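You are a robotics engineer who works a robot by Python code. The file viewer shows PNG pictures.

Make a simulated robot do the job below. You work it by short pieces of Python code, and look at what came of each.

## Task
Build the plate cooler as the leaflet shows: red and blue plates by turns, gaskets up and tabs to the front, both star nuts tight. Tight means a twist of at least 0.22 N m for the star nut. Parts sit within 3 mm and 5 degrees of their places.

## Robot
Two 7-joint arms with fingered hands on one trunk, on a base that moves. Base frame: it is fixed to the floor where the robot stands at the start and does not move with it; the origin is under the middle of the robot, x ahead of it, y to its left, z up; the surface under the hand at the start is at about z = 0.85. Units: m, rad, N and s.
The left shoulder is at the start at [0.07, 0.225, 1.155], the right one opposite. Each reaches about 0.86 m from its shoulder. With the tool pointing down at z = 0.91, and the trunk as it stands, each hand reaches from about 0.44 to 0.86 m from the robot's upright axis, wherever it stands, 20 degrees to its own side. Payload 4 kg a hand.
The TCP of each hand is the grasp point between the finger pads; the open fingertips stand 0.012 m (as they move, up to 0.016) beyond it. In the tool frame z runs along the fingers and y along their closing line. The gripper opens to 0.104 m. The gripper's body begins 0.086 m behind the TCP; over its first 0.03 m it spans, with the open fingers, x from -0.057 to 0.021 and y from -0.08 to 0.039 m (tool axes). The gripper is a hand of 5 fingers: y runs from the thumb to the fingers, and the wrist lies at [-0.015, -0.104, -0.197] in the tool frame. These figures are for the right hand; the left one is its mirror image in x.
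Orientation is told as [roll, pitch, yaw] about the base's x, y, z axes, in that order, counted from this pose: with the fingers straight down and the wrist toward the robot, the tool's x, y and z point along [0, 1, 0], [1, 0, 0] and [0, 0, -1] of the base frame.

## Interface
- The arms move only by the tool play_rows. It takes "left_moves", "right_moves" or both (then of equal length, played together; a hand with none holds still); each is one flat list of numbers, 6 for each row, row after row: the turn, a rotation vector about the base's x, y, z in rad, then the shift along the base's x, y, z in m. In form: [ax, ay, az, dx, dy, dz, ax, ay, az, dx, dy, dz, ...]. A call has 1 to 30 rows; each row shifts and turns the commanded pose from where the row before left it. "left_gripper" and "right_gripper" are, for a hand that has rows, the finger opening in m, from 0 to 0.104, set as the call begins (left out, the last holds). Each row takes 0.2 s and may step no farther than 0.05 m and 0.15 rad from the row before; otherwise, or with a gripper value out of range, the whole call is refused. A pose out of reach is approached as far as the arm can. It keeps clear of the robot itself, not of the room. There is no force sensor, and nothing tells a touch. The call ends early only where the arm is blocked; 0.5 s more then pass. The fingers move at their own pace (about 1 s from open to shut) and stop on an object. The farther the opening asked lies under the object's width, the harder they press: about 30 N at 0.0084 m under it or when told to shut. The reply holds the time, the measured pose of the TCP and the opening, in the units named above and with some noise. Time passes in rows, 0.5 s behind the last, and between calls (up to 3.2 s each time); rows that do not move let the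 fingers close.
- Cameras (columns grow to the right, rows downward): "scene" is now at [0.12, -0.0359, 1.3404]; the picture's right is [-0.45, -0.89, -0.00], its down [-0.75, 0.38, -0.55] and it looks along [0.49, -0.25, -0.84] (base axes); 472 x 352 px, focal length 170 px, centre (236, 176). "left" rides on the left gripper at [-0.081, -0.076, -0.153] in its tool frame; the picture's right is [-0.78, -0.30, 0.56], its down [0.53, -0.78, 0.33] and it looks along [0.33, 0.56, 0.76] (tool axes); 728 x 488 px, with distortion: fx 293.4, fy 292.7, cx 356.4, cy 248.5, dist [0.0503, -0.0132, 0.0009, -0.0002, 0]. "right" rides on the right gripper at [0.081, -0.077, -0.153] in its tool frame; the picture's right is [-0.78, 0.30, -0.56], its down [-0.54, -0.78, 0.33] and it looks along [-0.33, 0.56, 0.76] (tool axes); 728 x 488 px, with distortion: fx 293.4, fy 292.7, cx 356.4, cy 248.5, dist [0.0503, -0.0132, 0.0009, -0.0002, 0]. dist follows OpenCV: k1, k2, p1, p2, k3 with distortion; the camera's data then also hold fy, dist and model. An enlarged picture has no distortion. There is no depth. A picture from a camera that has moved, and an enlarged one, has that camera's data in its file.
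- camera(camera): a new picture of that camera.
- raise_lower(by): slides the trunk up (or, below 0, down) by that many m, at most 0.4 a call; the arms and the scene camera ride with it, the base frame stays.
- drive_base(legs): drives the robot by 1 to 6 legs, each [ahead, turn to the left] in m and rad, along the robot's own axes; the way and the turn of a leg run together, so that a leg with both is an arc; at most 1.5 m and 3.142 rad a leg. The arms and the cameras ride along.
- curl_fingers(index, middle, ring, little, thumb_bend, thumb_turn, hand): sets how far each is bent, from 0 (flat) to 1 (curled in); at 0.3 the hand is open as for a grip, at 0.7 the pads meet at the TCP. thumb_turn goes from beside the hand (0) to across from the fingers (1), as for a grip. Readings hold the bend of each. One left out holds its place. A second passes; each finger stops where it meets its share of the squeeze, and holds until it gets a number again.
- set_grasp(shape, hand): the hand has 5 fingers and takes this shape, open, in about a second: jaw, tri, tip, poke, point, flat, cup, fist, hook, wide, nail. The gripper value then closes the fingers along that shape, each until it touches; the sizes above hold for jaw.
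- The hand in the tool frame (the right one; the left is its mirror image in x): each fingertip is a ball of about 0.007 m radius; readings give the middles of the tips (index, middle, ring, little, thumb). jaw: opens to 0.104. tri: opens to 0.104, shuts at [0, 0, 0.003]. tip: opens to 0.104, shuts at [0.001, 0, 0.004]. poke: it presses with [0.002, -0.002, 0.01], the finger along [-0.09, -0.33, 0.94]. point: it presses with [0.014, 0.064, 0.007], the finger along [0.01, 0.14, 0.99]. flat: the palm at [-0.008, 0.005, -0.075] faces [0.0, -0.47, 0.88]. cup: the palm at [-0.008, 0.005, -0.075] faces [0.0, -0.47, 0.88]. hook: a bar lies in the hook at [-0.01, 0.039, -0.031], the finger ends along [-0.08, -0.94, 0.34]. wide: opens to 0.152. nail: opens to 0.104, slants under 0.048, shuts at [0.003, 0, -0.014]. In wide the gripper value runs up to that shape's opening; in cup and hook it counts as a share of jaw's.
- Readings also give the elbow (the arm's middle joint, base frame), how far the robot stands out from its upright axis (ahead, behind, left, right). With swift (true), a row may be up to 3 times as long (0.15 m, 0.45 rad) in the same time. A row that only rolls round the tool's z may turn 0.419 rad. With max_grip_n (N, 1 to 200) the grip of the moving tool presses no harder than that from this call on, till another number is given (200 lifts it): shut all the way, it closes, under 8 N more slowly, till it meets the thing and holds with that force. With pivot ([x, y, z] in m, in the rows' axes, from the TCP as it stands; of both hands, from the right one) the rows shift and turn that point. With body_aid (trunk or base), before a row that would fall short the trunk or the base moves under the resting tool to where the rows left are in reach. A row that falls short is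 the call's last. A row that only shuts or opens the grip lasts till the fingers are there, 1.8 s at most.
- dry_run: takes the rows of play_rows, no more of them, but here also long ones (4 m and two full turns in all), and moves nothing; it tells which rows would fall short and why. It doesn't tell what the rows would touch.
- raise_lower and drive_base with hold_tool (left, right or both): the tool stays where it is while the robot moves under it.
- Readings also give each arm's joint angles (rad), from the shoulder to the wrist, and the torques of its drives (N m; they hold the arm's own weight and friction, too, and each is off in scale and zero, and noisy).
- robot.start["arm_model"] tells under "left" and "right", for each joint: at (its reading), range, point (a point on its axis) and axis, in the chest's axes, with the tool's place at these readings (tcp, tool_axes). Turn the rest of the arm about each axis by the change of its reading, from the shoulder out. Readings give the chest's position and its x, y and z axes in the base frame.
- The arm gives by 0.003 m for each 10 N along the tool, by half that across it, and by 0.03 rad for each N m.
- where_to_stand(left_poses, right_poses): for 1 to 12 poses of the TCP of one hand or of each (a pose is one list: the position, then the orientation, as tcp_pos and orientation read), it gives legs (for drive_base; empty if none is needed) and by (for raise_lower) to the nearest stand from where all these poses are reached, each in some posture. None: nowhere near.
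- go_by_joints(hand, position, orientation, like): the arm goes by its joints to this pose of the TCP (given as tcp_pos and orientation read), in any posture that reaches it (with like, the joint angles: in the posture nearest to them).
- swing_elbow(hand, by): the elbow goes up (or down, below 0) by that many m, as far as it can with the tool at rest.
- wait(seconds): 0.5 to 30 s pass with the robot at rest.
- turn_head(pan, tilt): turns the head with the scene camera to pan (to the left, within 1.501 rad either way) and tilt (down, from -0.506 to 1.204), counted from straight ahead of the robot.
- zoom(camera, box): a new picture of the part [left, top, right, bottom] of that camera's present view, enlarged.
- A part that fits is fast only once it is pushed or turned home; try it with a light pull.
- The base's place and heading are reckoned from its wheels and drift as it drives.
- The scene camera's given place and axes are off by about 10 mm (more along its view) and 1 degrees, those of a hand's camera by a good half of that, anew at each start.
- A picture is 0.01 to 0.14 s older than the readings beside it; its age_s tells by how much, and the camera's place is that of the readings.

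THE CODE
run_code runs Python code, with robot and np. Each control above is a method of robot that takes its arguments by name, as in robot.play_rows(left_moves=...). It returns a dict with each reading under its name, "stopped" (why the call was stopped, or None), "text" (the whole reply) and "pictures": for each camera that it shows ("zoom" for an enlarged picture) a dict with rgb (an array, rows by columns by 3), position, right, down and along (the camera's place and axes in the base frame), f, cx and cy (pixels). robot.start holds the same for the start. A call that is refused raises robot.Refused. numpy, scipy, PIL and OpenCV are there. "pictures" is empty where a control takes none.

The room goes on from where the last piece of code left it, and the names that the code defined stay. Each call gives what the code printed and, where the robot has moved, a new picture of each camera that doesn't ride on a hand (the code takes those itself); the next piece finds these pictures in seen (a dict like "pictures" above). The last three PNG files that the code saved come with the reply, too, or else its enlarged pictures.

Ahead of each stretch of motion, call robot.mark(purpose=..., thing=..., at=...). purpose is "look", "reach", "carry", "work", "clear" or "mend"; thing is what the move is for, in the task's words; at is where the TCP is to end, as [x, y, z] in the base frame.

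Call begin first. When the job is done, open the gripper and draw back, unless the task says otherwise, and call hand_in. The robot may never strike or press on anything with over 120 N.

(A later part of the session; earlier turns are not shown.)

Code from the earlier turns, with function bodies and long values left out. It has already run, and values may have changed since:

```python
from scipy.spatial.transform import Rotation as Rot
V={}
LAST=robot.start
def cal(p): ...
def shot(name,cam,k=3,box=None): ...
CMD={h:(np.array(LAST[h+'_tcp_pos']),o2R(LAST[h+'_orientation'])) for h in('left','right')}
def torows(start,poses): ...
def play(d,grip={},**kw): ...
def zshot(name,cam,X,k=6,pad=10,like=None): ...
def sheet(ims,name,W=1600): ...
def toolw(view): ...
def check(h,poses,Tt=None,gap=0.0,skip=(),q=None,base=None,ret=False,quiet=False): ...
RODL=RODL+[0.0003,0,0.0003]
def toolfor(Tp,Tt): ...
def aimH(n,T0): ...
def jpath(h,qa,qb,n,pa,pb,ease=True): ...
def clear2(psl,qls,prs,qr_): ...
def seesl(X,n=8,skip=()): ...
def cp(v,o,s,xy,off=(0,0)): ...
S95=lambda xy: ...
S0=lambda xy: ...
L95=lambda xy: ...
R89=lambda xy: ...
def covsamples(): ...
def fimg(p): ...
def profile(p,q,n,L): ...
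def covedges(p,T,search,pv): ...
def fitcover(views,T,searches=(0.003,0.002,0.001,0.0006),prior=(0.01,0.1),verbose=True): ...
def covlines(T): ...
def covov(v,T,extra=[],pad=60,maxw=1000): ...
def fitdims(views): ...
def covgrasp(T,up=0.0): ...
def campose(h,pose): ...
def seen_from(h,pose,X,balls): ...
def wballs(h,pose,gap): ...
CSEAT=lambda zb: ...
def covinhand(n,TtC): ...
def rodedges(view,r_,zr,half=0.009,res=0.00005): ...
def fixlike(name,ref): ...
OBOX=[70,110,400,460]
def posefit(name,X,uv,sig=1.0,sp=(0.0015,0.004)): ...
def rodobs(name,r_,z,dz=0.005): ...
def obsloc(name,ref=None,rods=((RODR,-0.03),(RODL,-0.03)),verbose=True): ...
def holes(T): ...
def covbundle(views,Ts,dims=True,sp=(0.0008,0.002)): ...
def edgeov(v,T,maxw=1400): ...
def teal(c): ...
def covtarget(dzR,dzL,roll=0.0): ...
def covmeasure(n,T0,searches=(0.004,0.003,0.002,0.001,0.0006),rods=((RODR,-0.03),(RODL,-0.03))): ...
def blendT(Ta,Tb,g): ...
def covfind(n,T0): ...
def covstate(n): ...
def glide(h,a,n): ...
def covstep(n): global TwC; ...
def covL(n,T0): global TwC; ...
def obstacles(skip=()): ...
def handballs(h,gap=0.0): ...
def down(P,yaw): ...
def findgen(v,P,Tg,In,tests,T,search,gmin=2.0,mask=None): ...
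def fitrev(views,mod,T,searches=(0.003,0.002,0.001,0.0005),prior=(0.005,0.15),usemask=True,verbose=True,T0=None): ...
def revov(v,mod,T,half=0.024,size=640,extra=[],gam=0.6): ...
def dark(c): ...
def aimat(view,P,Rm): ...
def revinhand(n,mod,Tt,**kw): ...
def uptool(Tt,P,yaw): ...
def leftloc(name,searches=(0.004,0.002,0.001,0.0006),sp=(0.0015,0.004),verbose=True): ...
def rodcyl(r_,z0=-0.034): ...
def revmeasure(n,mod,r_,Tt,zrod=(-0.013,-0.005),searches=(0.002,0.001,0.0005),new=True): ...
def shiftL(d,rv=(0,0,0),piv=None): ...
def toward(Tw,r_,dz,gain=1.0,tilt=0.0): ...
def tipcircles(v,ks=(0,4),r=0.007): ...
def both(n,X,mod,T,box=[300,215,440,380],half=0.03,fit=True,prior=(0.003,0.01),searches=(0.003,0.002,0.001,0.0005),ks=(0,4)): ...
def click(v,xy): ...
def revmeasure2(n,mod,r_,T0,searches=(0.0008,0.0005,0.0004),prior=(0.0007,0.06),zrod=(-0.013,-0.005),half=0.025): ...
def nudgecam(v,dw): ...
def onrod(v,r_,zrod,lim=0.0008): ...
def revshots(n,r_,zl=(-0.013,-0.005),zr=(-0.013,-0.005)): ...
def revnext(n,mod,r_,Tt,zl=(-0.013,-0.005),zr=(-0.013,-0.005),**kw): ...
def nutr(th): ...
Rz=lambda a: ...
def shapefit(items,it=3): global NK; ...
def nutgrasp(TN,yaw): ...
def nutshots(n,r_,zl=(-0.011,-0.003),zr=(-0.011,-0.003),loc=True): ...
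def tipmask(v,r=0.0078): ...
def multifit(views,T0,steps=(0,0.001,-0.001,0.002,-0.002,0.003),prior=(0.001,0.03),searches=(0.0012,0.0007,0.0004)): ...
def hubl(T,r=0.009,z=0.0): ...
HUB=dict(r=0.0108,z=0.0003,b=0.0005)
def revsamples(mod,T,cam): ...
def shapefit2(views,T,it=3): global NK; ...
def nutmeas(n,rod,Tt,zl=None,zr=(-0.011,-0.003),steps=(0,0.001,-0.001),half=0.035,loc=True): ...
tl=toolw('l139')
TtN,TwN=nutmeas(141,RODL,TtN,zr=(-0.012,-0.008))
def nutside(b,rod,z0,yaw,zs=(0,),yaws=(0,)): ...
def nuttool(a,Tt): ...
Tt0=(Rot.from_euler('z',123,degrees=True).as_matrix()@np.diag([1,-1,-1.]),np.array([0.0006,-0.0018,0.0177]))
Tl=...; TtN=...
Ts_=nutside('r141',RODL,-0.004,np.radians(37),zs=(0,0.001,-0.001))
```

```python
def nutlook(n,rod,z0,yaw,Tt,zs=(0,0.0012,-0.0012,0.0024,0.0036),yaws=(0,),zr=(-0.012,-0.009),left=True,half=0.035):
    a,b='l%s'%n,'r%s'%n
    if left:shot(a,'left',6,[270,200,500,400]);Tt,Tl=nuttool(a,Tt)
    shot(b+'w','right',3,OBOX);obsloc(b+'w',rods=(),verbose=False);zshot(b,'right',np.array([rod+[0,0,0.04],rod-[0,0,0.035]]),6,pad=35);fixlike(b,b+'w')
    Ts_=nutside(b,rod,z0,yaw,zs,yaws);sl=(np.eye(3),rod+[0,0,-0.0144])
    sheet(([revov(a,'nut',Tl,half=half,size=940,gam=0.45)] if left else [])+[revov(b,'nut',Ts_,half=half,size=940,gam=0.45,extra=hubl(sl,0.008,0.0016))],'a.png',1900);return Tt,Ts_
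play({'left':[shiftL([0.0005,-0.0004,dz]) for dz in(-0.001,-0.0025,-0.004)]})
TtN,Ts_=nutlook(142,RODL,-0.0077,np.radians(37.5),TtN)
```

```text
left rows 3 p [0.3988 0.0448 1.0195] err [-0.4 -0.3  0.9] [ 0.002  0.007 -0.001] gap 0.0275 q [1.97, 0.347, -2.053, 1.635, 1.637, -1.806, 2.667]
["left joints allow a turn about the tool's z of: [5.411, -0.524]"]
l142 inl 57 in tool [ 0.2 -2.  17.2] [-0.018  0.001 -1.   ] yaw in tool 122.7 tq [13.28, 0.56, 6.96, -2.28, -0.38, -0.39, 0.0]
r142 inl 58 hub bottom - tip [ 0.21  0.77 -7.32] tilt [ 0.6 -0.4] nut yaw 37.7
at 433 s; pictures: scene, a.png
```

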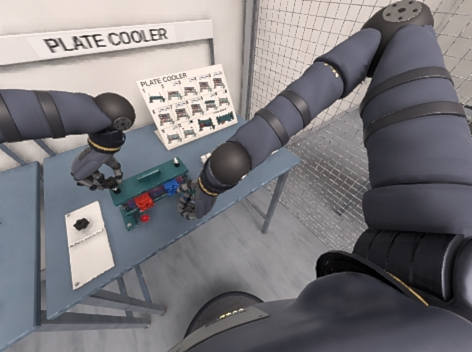

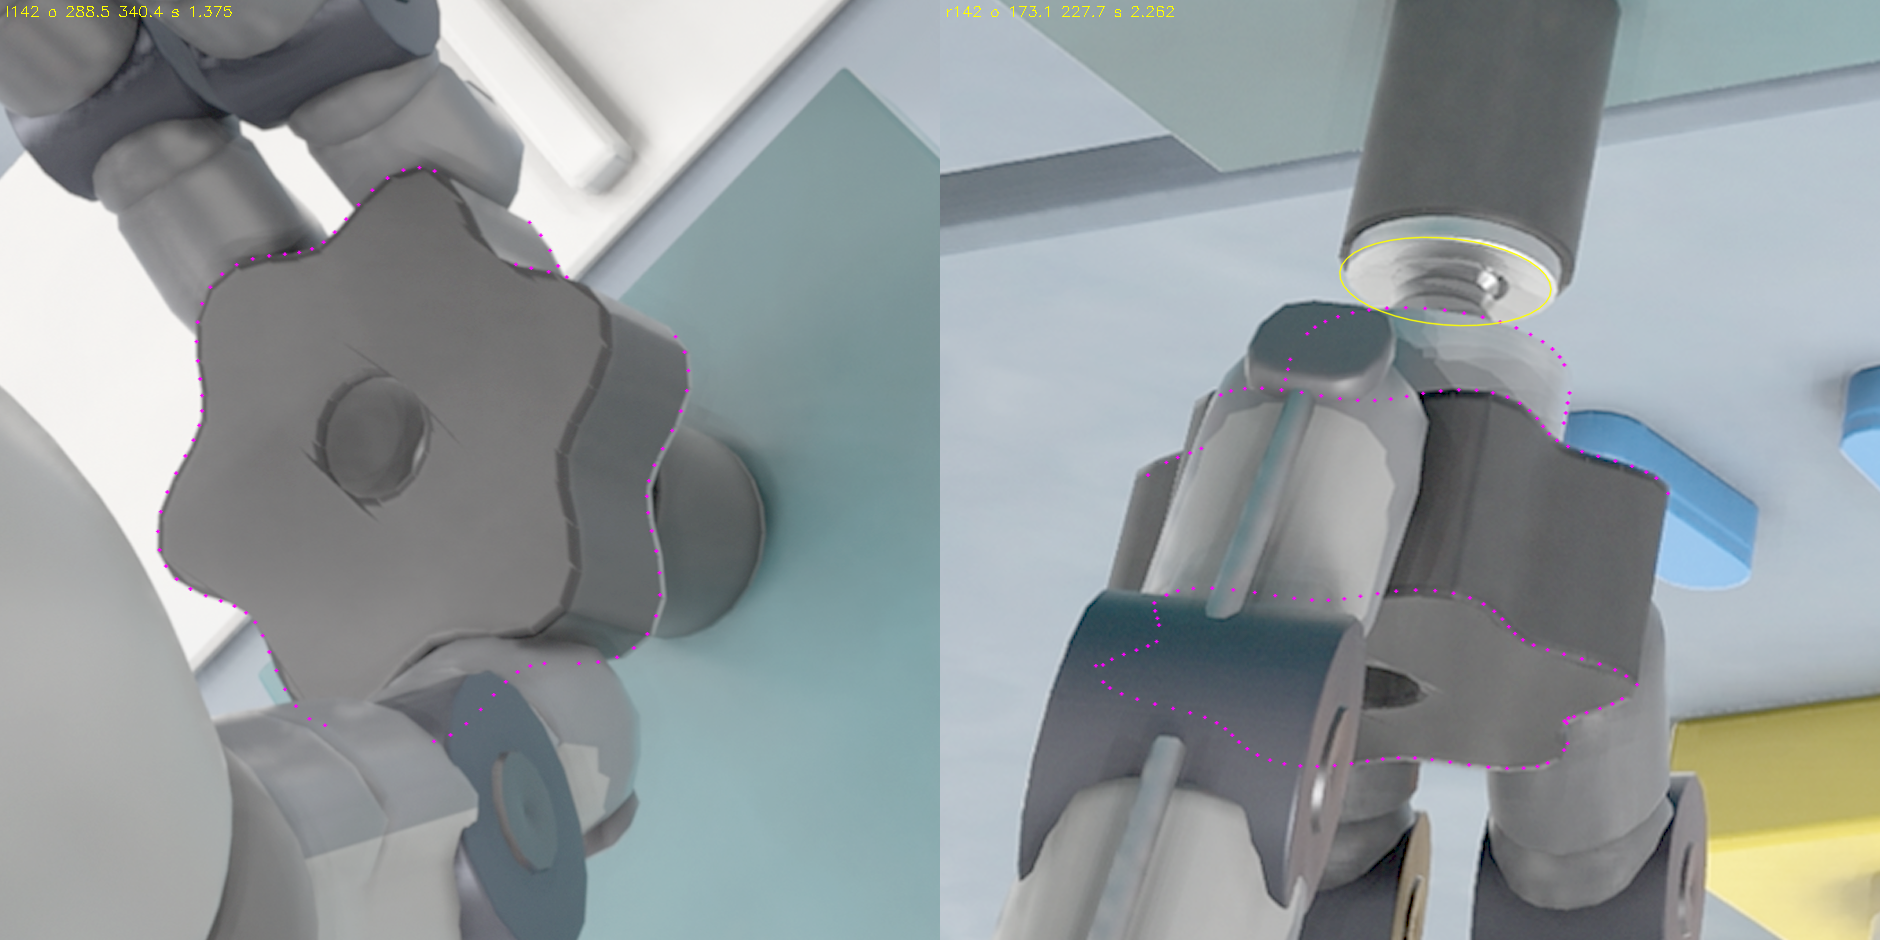

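```python
play({'left':[shiftL([0,0,dz]) for dz in(-0.0015,-0.003,-0.004)]})
TtN,Ts_=nutlook(143,RODL,-0.0113,np.radians(37.5),TtN)
```

```text
left rows 3 p [0.3985 0.0447 1.0167] err [-0.7 -0.4  2.1] [0.003 0.004 0.001] gap 0.0279 q [1.965, 0.347, -2.054, 1.635, 1.632, -1.803, 2.672]
["left joints allow a turn about the tool's z of: [5.411, -0.524]"]
l143 inl 60 in tool [ 0.2 -2.  17.2] [-0.008  0.002 -1.   ] yaw in tool 122.7 tq [12.51, -1.03, 6.87, -1.47, -0.18, -0.11, 0.06]
r143 inl 61 hub bottom - tip [-0.14  0.28 -9.53] tilt [-0.2  0.1] nut yaw 37.7
at 434 s; pictures: scene, a.png
```

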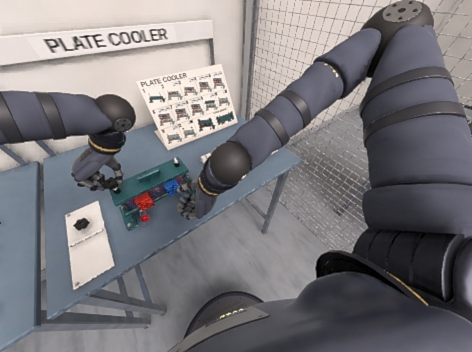

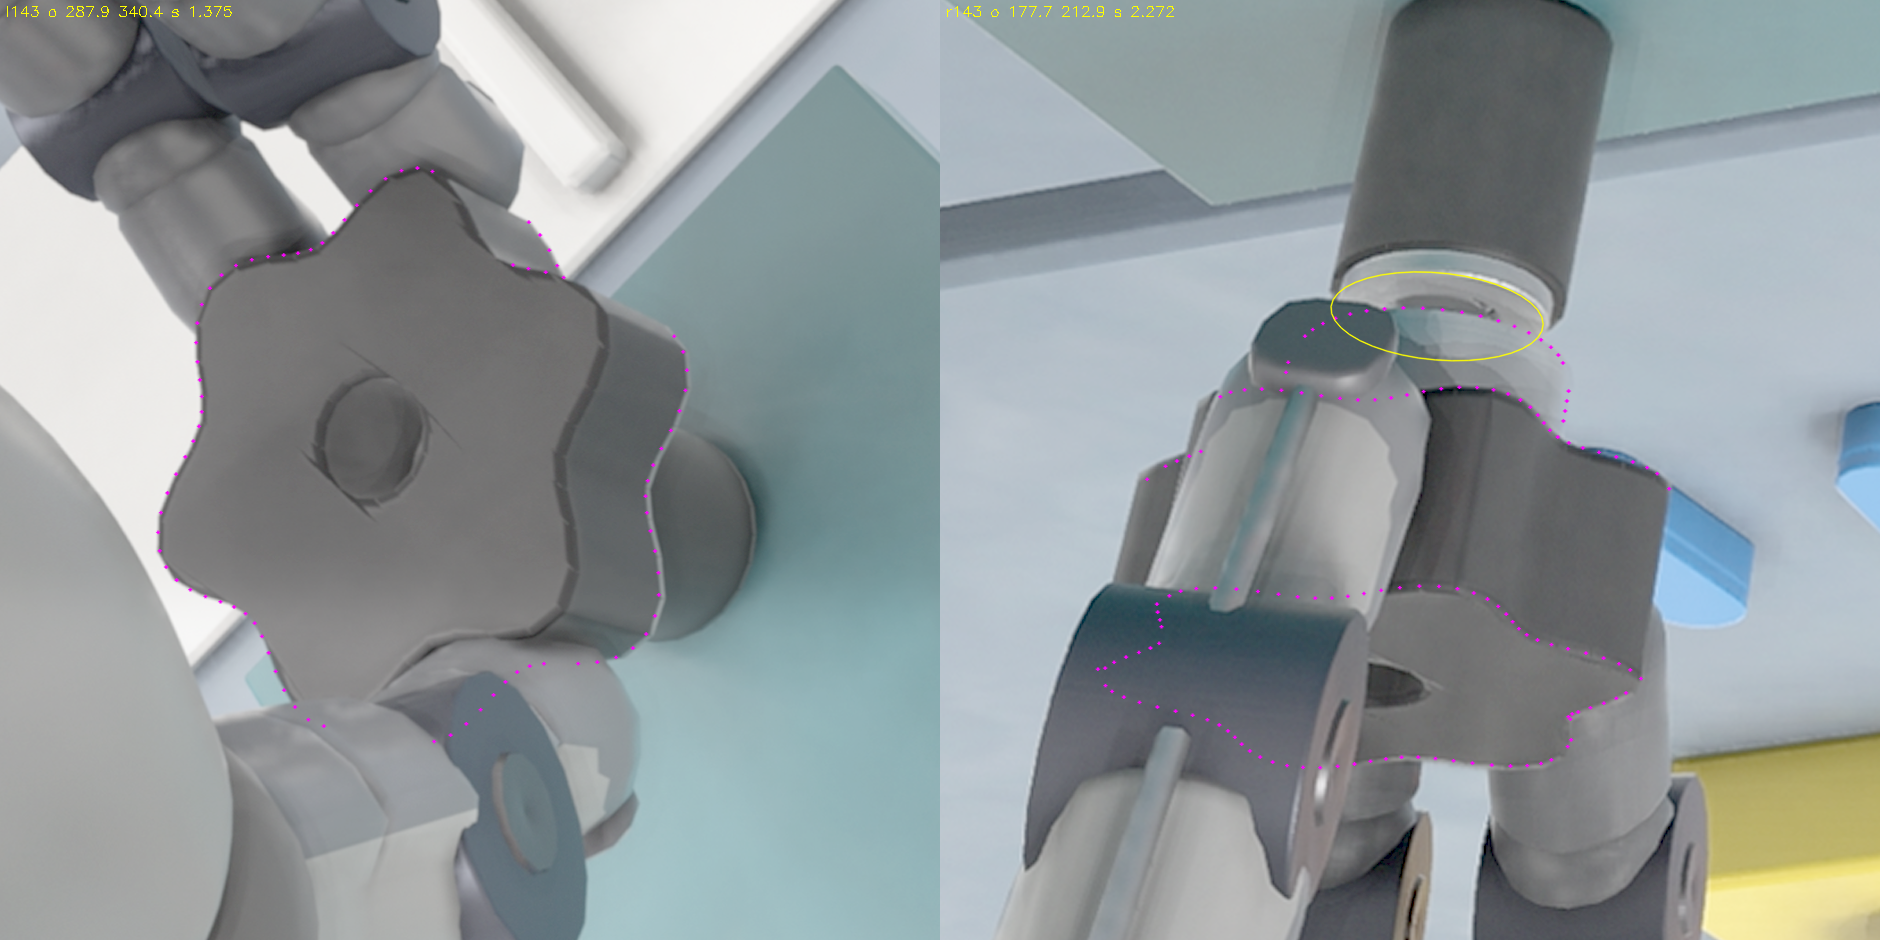

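```python
def turnposes(piv,ang,n,dz=0.0,start=None,ease=False):
    p_,R_=start or CMD['left'];out=[]
    ts=np.arange(1,n+1)/n
    if ease:
        w_=np.minimum(1,np.minimum(np.arange(n)+0.8,n-np.arange(n)-0.2)/2.);ts=np.cumsum(w_)/w_.sum()
    for t in ts:
        dR=Rz(ang*t);c=np.r_[piv[:2],p_[2]];out.append((c+dR@(p_-c)+[0,0,dz*t],dR@R_))
    return out
def yawof(R_):return np.degrees(np.arctan2(R_[1,1],R_[0,1]))
PIVL=np.array([0.3983,0.0436]);print(CMD['left'][0],CMD['left'][1][:,2],yawof(CMD['left'][1]))
robot.mark(purpose='work',thing='star nut 1',at=[0.398,0.044,1.013])
play({'left':turnposes(PIVL,-np.radians(120),15,-0.0004)})
TtN,Ts_=nutlook(144,RODL,-0.0099,np.radians(37.5),TtN,zs=(0,0.001,-0.001),yaws=(0,0.15))
```

```text
[0.3992 0.0451 1.0146] [ 0.0169 -0.0025 -0.9999] 71.72085519381103
left rows 15 p [0.399  0.0412 1.0171] err [-0.2 -0.8  2.9] [ 0.    -0.005 -0.003] gap 0.0276 q [2.065, 0.899, -2.133, 1.984, 1.449, -0.719, 0.581]
["left joints allow a turn about the tool's z of: [3.142, -2.967]"]
l144 inl 62 in tool [ 0.5 -2.2 16.9] [-0.012  0.002 -1.   ] yaw in tool 121.5 tq [9.7, -4.02, 8.58, -0.65, 0.12, 0.72, 0.06]
r144 inl 84 hub bottom - tip [-0.2  -0.08 -9.82] tilt [-0.4 -0. ] nut yaw 38.1
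at 437 s; pictures: scene, a.png
```

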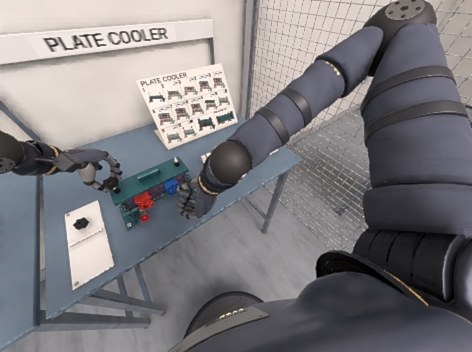

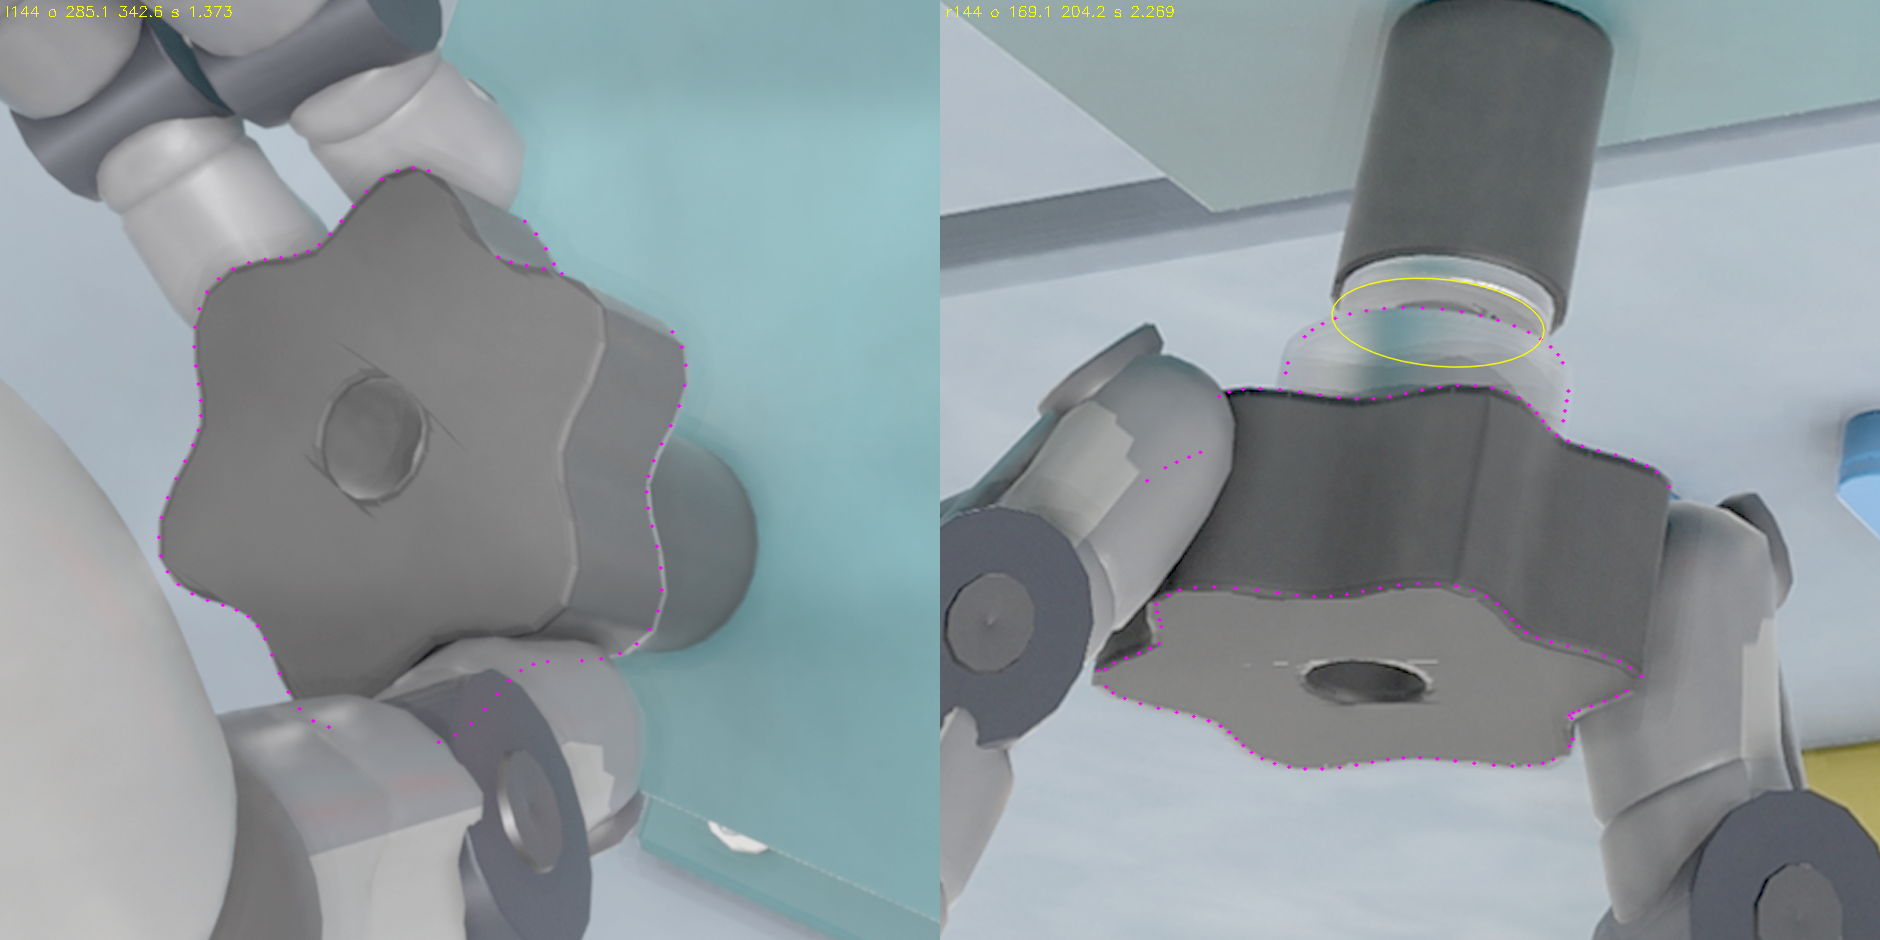

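```python
ps=turnposes(PIVL,-np.radians(120),10,+0.0005,ease=True);rows=torows(CMD['left'],ps);print(np.round(rows[4],4))
try:
    print(robot.dry_run(left_moves=rows.ravel().tolist())['text'])
    check('left',ps,gap=0.03,skip=('rodL','sl1'))
    play({'left':ps})
except robot.Refused as e:print('refused',e)
```

```text
[ 0.      0.     -0.2435 -0.0004  0.0002  0.0001]
every row is in reach
left fingertips at the last pose, as now bent (base frame): [[0.376, 0.048, 1.012], [0.379, 0.031, 1.013], [0.406, 0.019, 1.081], [0.41, 0.008, 1.085], [0.419, 0.049, 1.013]]
rows 10 near: [('hand', 'handle', 29, 4), ('hand', 'cov', 30, 0), ('hand', 'stack', 41, 0), ('hand', 'tabs1', 49, 8)]
  ik err max 0.0000 margin 0.10 q end [ 1.55  0.49 -1.49  1.13  2.13 -1.91 -1.9 ]
left rows 10 p [0.396  0.0442 1.0165] err [-0.5  0.6  1.8] [-0.006 -0.002  0.007] gap 0.0267 q [1.688, 0.496, -1.73, 1.141, 2.293, -1.81, -1.972]
["left joints allow a turn about the tool's z of: [1.222, -4.887]"]
at 440 s; pictures: scene
```

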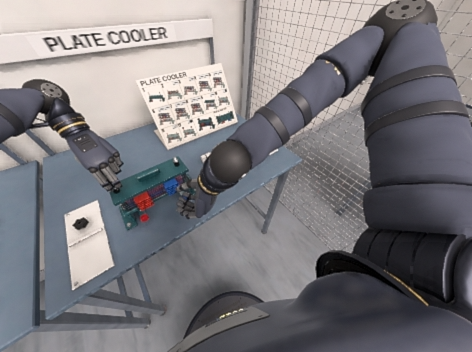

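```python
TtN,Ts_=nutlook(145,RODL,-0.0103,np.radians(38),TtN,zs=(0,0.0007,-0.0007),yaws=(0,0.15))
print(LAST['left_fingertips'])
```

```text
l145 inl 59 in tool [ 0.4 -2.5 17.5] [-0.012  0.004 -1.   ] yaw in tool 123.4 tq [13.59, 0.37, 7.22, 0.18, 0.36, -0.31, 0.1]
r145 inl 64 hub bottom - tip [-1.09 -1.81 -9.54] tilt [0.4 0.6] nut yaw 37.7
[[-0.0091, 0.0189, 0.0034], [0.0086, 0.0205, 0.0033], [0.0253, -0.0042, -0.0658], [0.0363, -0.0061, -0.0697], [0.0011, -0.0247, 0.003]]
at 440 s; pictures: a.png
```

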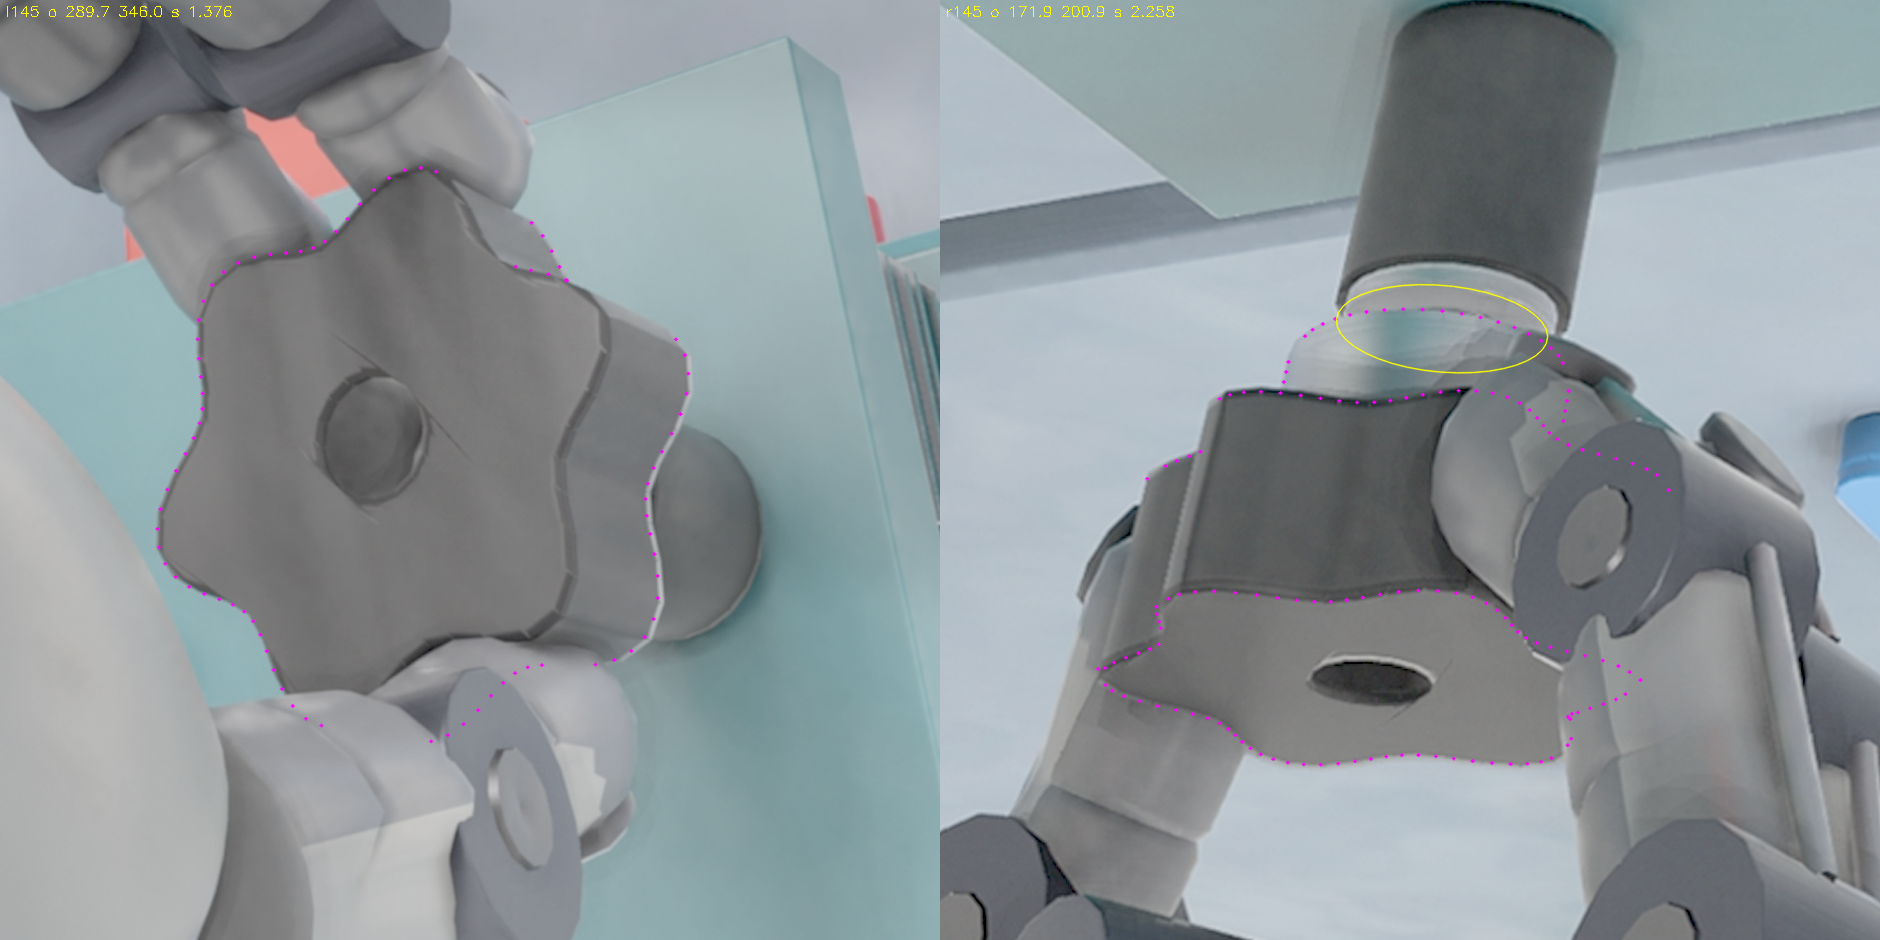

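```python
def onaxis(b,T_,rod):
    c=cal(V[b])['position'];d=T_[1]-c;s=((rod-T_[1])[:2]@d[:2])/(d[:2]@d[:2]);z=(T_[1]+d*s-rod)[2]+HUB['z'];print('on-axis hub bottom - tip %.2f'%(z*1e3));return z
def windback(piv,deg,dz=0.0,gap=0.07,n=None):
    c=CMD['left'];a=(c[0]+[0,0,dz*0.5],c[1]);b=(c[0]+[0,0,dz],c[1]);n=n or int(np.ceil(np.radians(deg)/0.4))+2
    return play({'left':[a,b]+turnposes(piv,np.radians(deg),n,0,start=b,ease=True)},{'left':gap})
def stroke(piv,deg,force=15,step=0.3,wait=3):
    n=int(np.ceil(np.radians(deg)/step))+2
    return play({'left':[CMD['left']]*wait+turnposes(piv,-np.radians(deg),n,-0.00125*deg/360,ease=True)},{'left':0.0},max_grip_n=force)
onaxis('r145',Ts_,RODL)
windback(PIVL,240,0.0025);print(LAST['left_fingertips'])
TtN,Ts_=nutlook(146,RODL,-0.0103,np.radians(38),TtN,zs=(0,0.0007,-0.0007),yaws=(0,0.15,-0.15));onaxis('r146',Ts_,RODL)
```

```text
on-axis hub bottom - tip -10.33
left rows 15 p [0.3985 0.0456 1.0178] err [-0.7  0.5  0.6] [0.001 0.    0.004] gap 0.0694 q [1.974, 0.349, -2.056, 1.641, 1.641, -1.803, 2.676]
["left joints allow a turn about the tool's z of: [5.411, -0.524]"]
[[-0.0091, 0.042, 0.004], [0.0092, 0.0428, 0.0041], [0.0252, -0.0074, -0.055], [0.0358, -0.0079, -0.0619], [0.0002, -0.0429, 0.0025]]
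l146 inl 78 in tool [-0.5 -2.2 18.5] [-0.009  0.001 -1.   ] yaw in tool 123.2 tq [13.64, -0.53, 6.84, -1.66, -0.33, -0.46, 0.09]
r146 inl 61 hub bottom - tip [-1.06 -0.53 -9.74] tilt [-0.3  0.2] nut yaw 36.9
on-axis hub bottom - tip -10.15
at 444 s; pictures: scene, a.png
```

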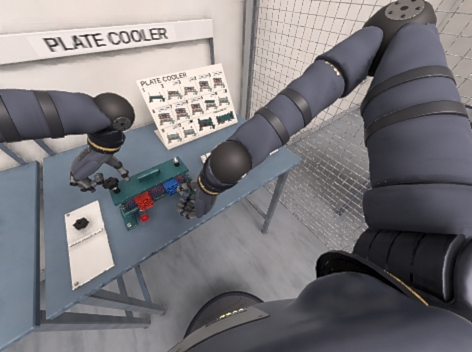

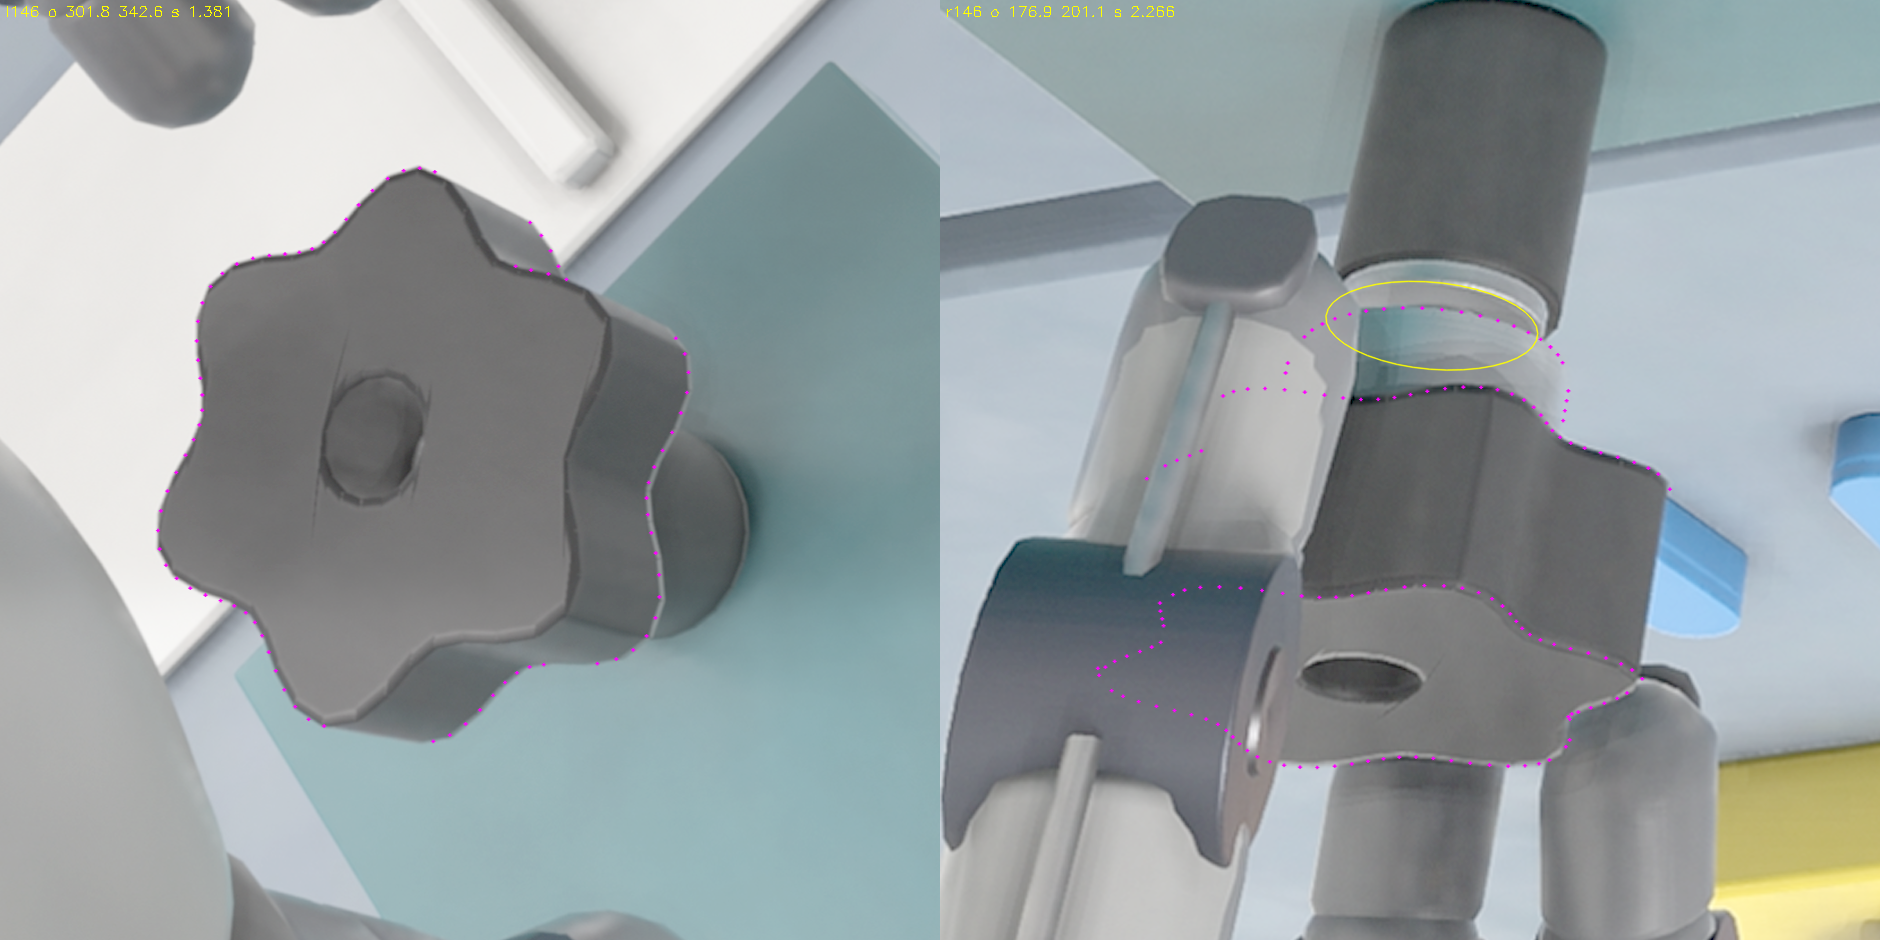

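```python
stroke(PIVL,240,15,wait=4)
TtN,Ts_=nutlook(147,RODL,-0.0110,np.radians(38),TtN,zs=(0,0.0007,-0.0007),yaws=(0,0.15,-0.15));onaxis('r147',Ts_,RODL)
```

```text
left rows 20 p [0.3968 0.0433 1.0169] err [ 0.3 -0.3  0.5] [-0.005 -0.002  0.   ] gap 0.0272 q [1.655, 0.496, -1.682, 1.14, 2.255, -1.827, -1.965]
["left joints allow a turn about the tool's z of: [1.222, -4.887]"]
l147 inl 56 in tool [ 0.1 -3.  18.7] [-0.015  0.    -1.   ] yaw in tool 120.8 tq [14.99, 0.45, 6.39, -0.82, 0.19, -0.69, 0.11]
r147 inl 66 hub bottom - tip [ -1.01  -1.11 -10.55] tilt [ 0.6 -0.1] nut yaw 40.7
on-axis hub bottom - tip -11.11
at 450 s; pictures: scene, a.png
```

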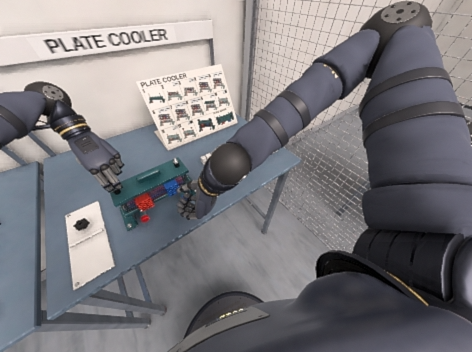

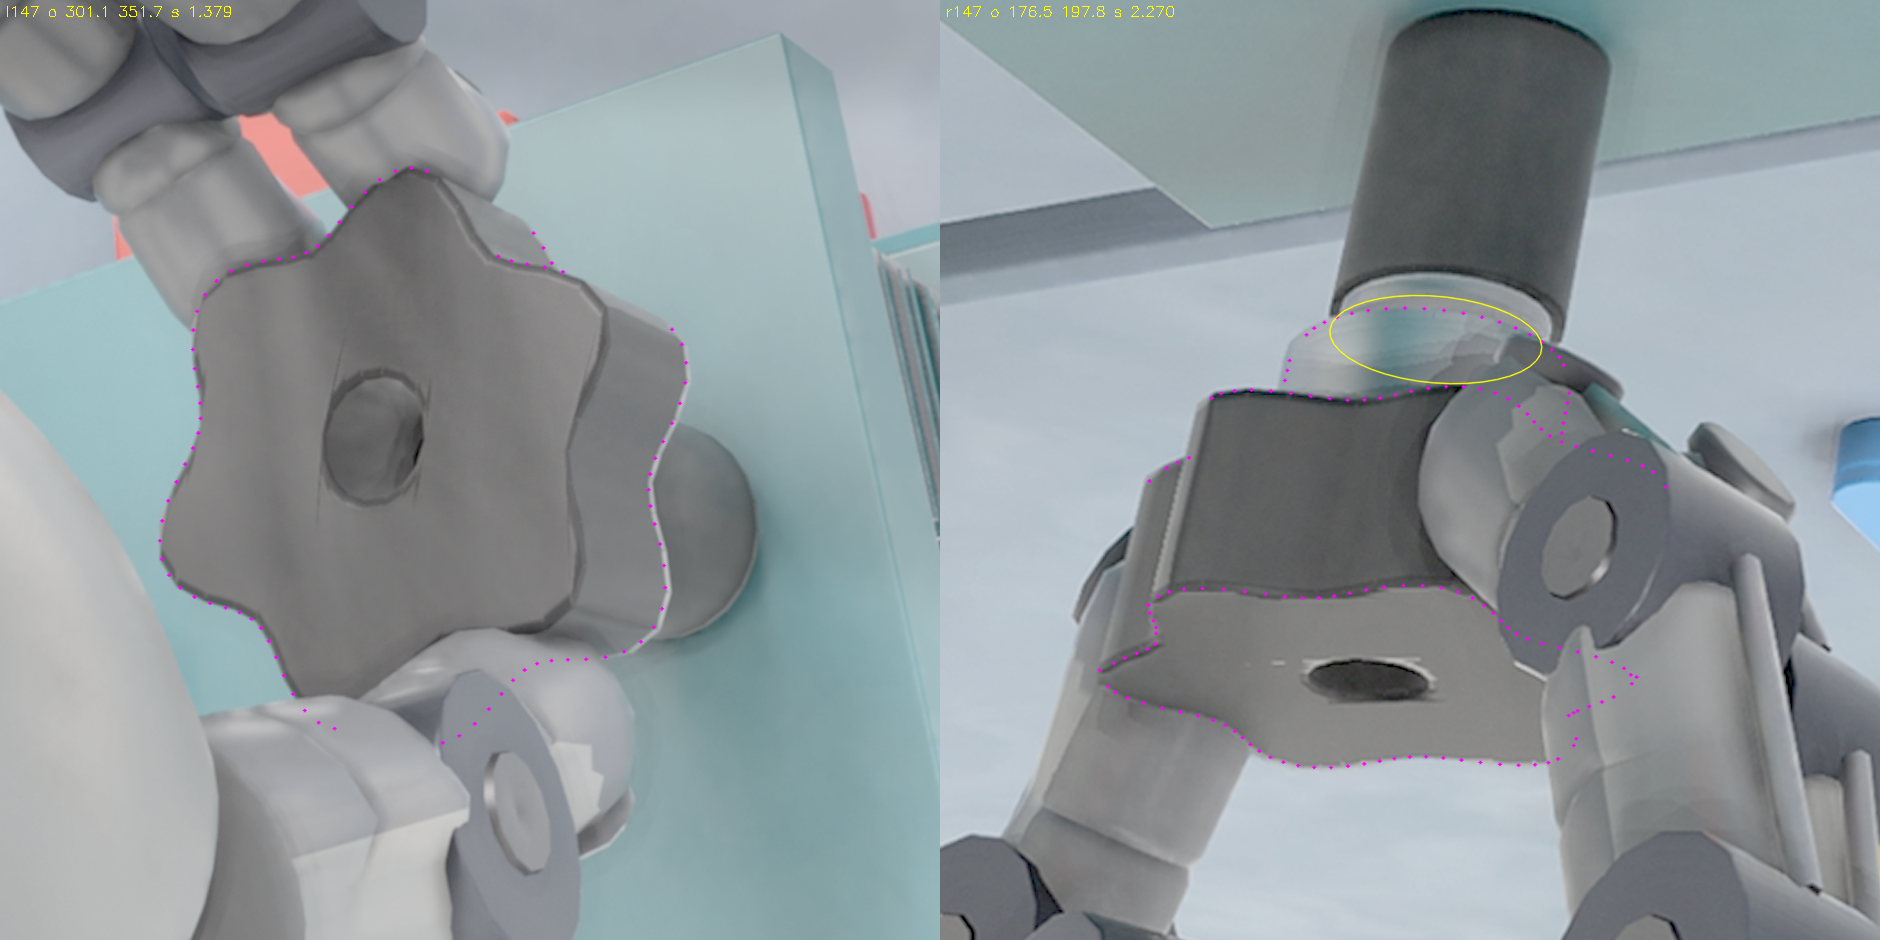

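```python
windback(PIVL,240,0.0);stroke(PIVL,240,15,wait=4)
TtN,Ts_=nutlook(148,RODL,-0.0119,np.radians(40),TtN,zs=(0,0.0007,-0.0007),yaws=(0,0.15,-0.15));onaxis('r148',Ts_,RODL)
```

```text
left rows 15 p [0.3991 0.0442 1.0162] err [-0.1 -0.9 -0.2] [-0.001 -0.003  0.008] gap 0.0703 q [1.958, 0.354, -2.04, 1.639, 1.625, -1.815, 2.683]
["left joints allow a turn about the tool's z of: [5.411, -0.524]"]
left rows 20 p [0.3959 0.043  1.0165] err [-0.6 -0.6  1. ] [-0.001  0.002  0.005] gap 0.0272 q [1.67, 0.494, -1.703, 1.138, 2.274, -1.822, -1.963]
["left joints allow a turn about the tool's z of: [1.222, -4.712]"]
l148 inl 59 in tool [ 0.5 -2.9 18.2] [-0.018  0.002 -1.   ] yaw in tool 119.9 tq [14.19, -0.68, 7.62, -0.79, 0.38, -0.31, -0.03]
r148 inl 57 hub bottom - tip [ -0.97  -1.77 -11.25] tilt [-0.4  0.9] nut yaw 41.4
on-axis hub bottom - tip -12.02
at 461 s; pictures: scene, a.png
```

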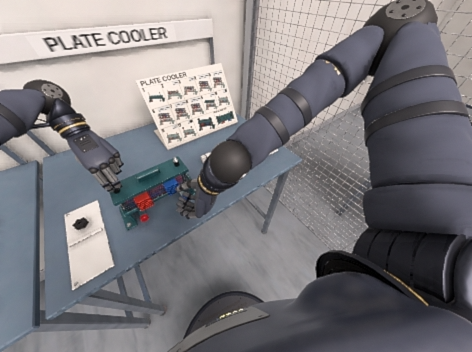

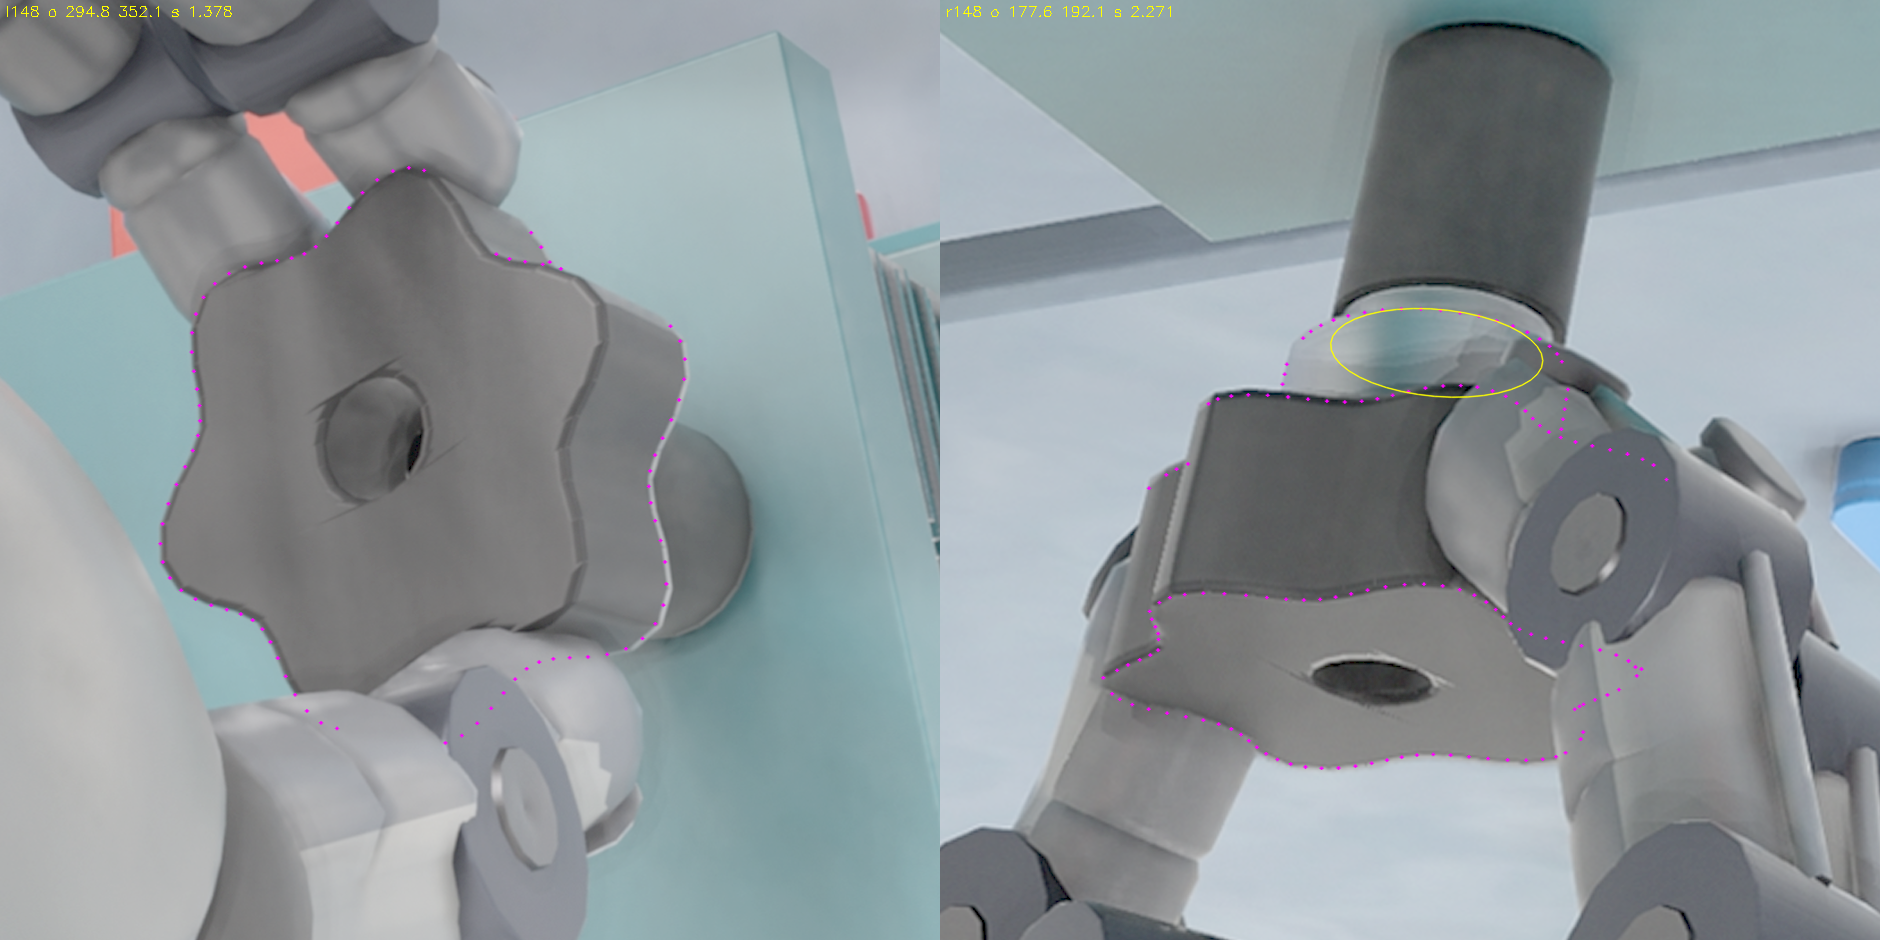

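```python
r_=robot.camera(camera='left');print([k for k in r_ if k!='pictures']);print(r_['text'][:1500])
```

```text
['stopped', 'text', 'taken']
taken
at 461 s; pictures: none, as the robot has not moved
```

```python
windback(PIVL,240,0.0005);stroke(PIVL,120,15,step=0.25,wait=4)
TtN,Ts_=nutlook(149,RODL,-0.0123,np.radians(41),TtN,zs=(0,0.0007),yaws=(0,0.2,0.4,0.6,-0.2));onaxis('r149',Ts_,RODL);print(LAST['left_fingertips'])
```

```text
left rows 15 p [0.4015 0.045  1.0157] err [ 2.3 -0.1 -0.3] [-0.002 -0.006  0.006] gap 0.0699 q [1.963, 0.351, -2.049, 1.641, 1.628, -1.805, 2.683]
["left joints allow a turn about the tool's z of: [5.411, -0.524]"]
left rows 15 p [0.4006 0.0414 1.0144] err [ 1.4 -0.6 -1.2] [ 0.003 -0.002 -0.   ] gap 0.0272 q [2.066, 0.895, -2.136, 1.984, 1.447, -0.717, 0.588]
["left joints allow a turn about the tool's z of: [3.142, -2.967]"]
l149 inl 60 in tool [ 0.5 -3.  17.8] [-0.016 -0.001 -1.   ] yaw in tool 120.1 tq [10.71, -3.75, 10.45, -0.93, -0.14, 0.93, 0.12]
r149 inl 92 hub bottom - tip [ -0.4   -0.41 -12.14] tilt [-0.4  0. ] nut yaw 39.9
on-axis hub bottom - tip -12.36
[[-0.0086, 0.0194, 0.0036], [0.0079, 0.0191, 0.0038], [0.0248, -0.0045, -0.0646], [0.0369, -0.005, -0.0698], [-0.0001, -0.0234, 0.0026]]
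at 471 s; pictures: scene, a.png
```

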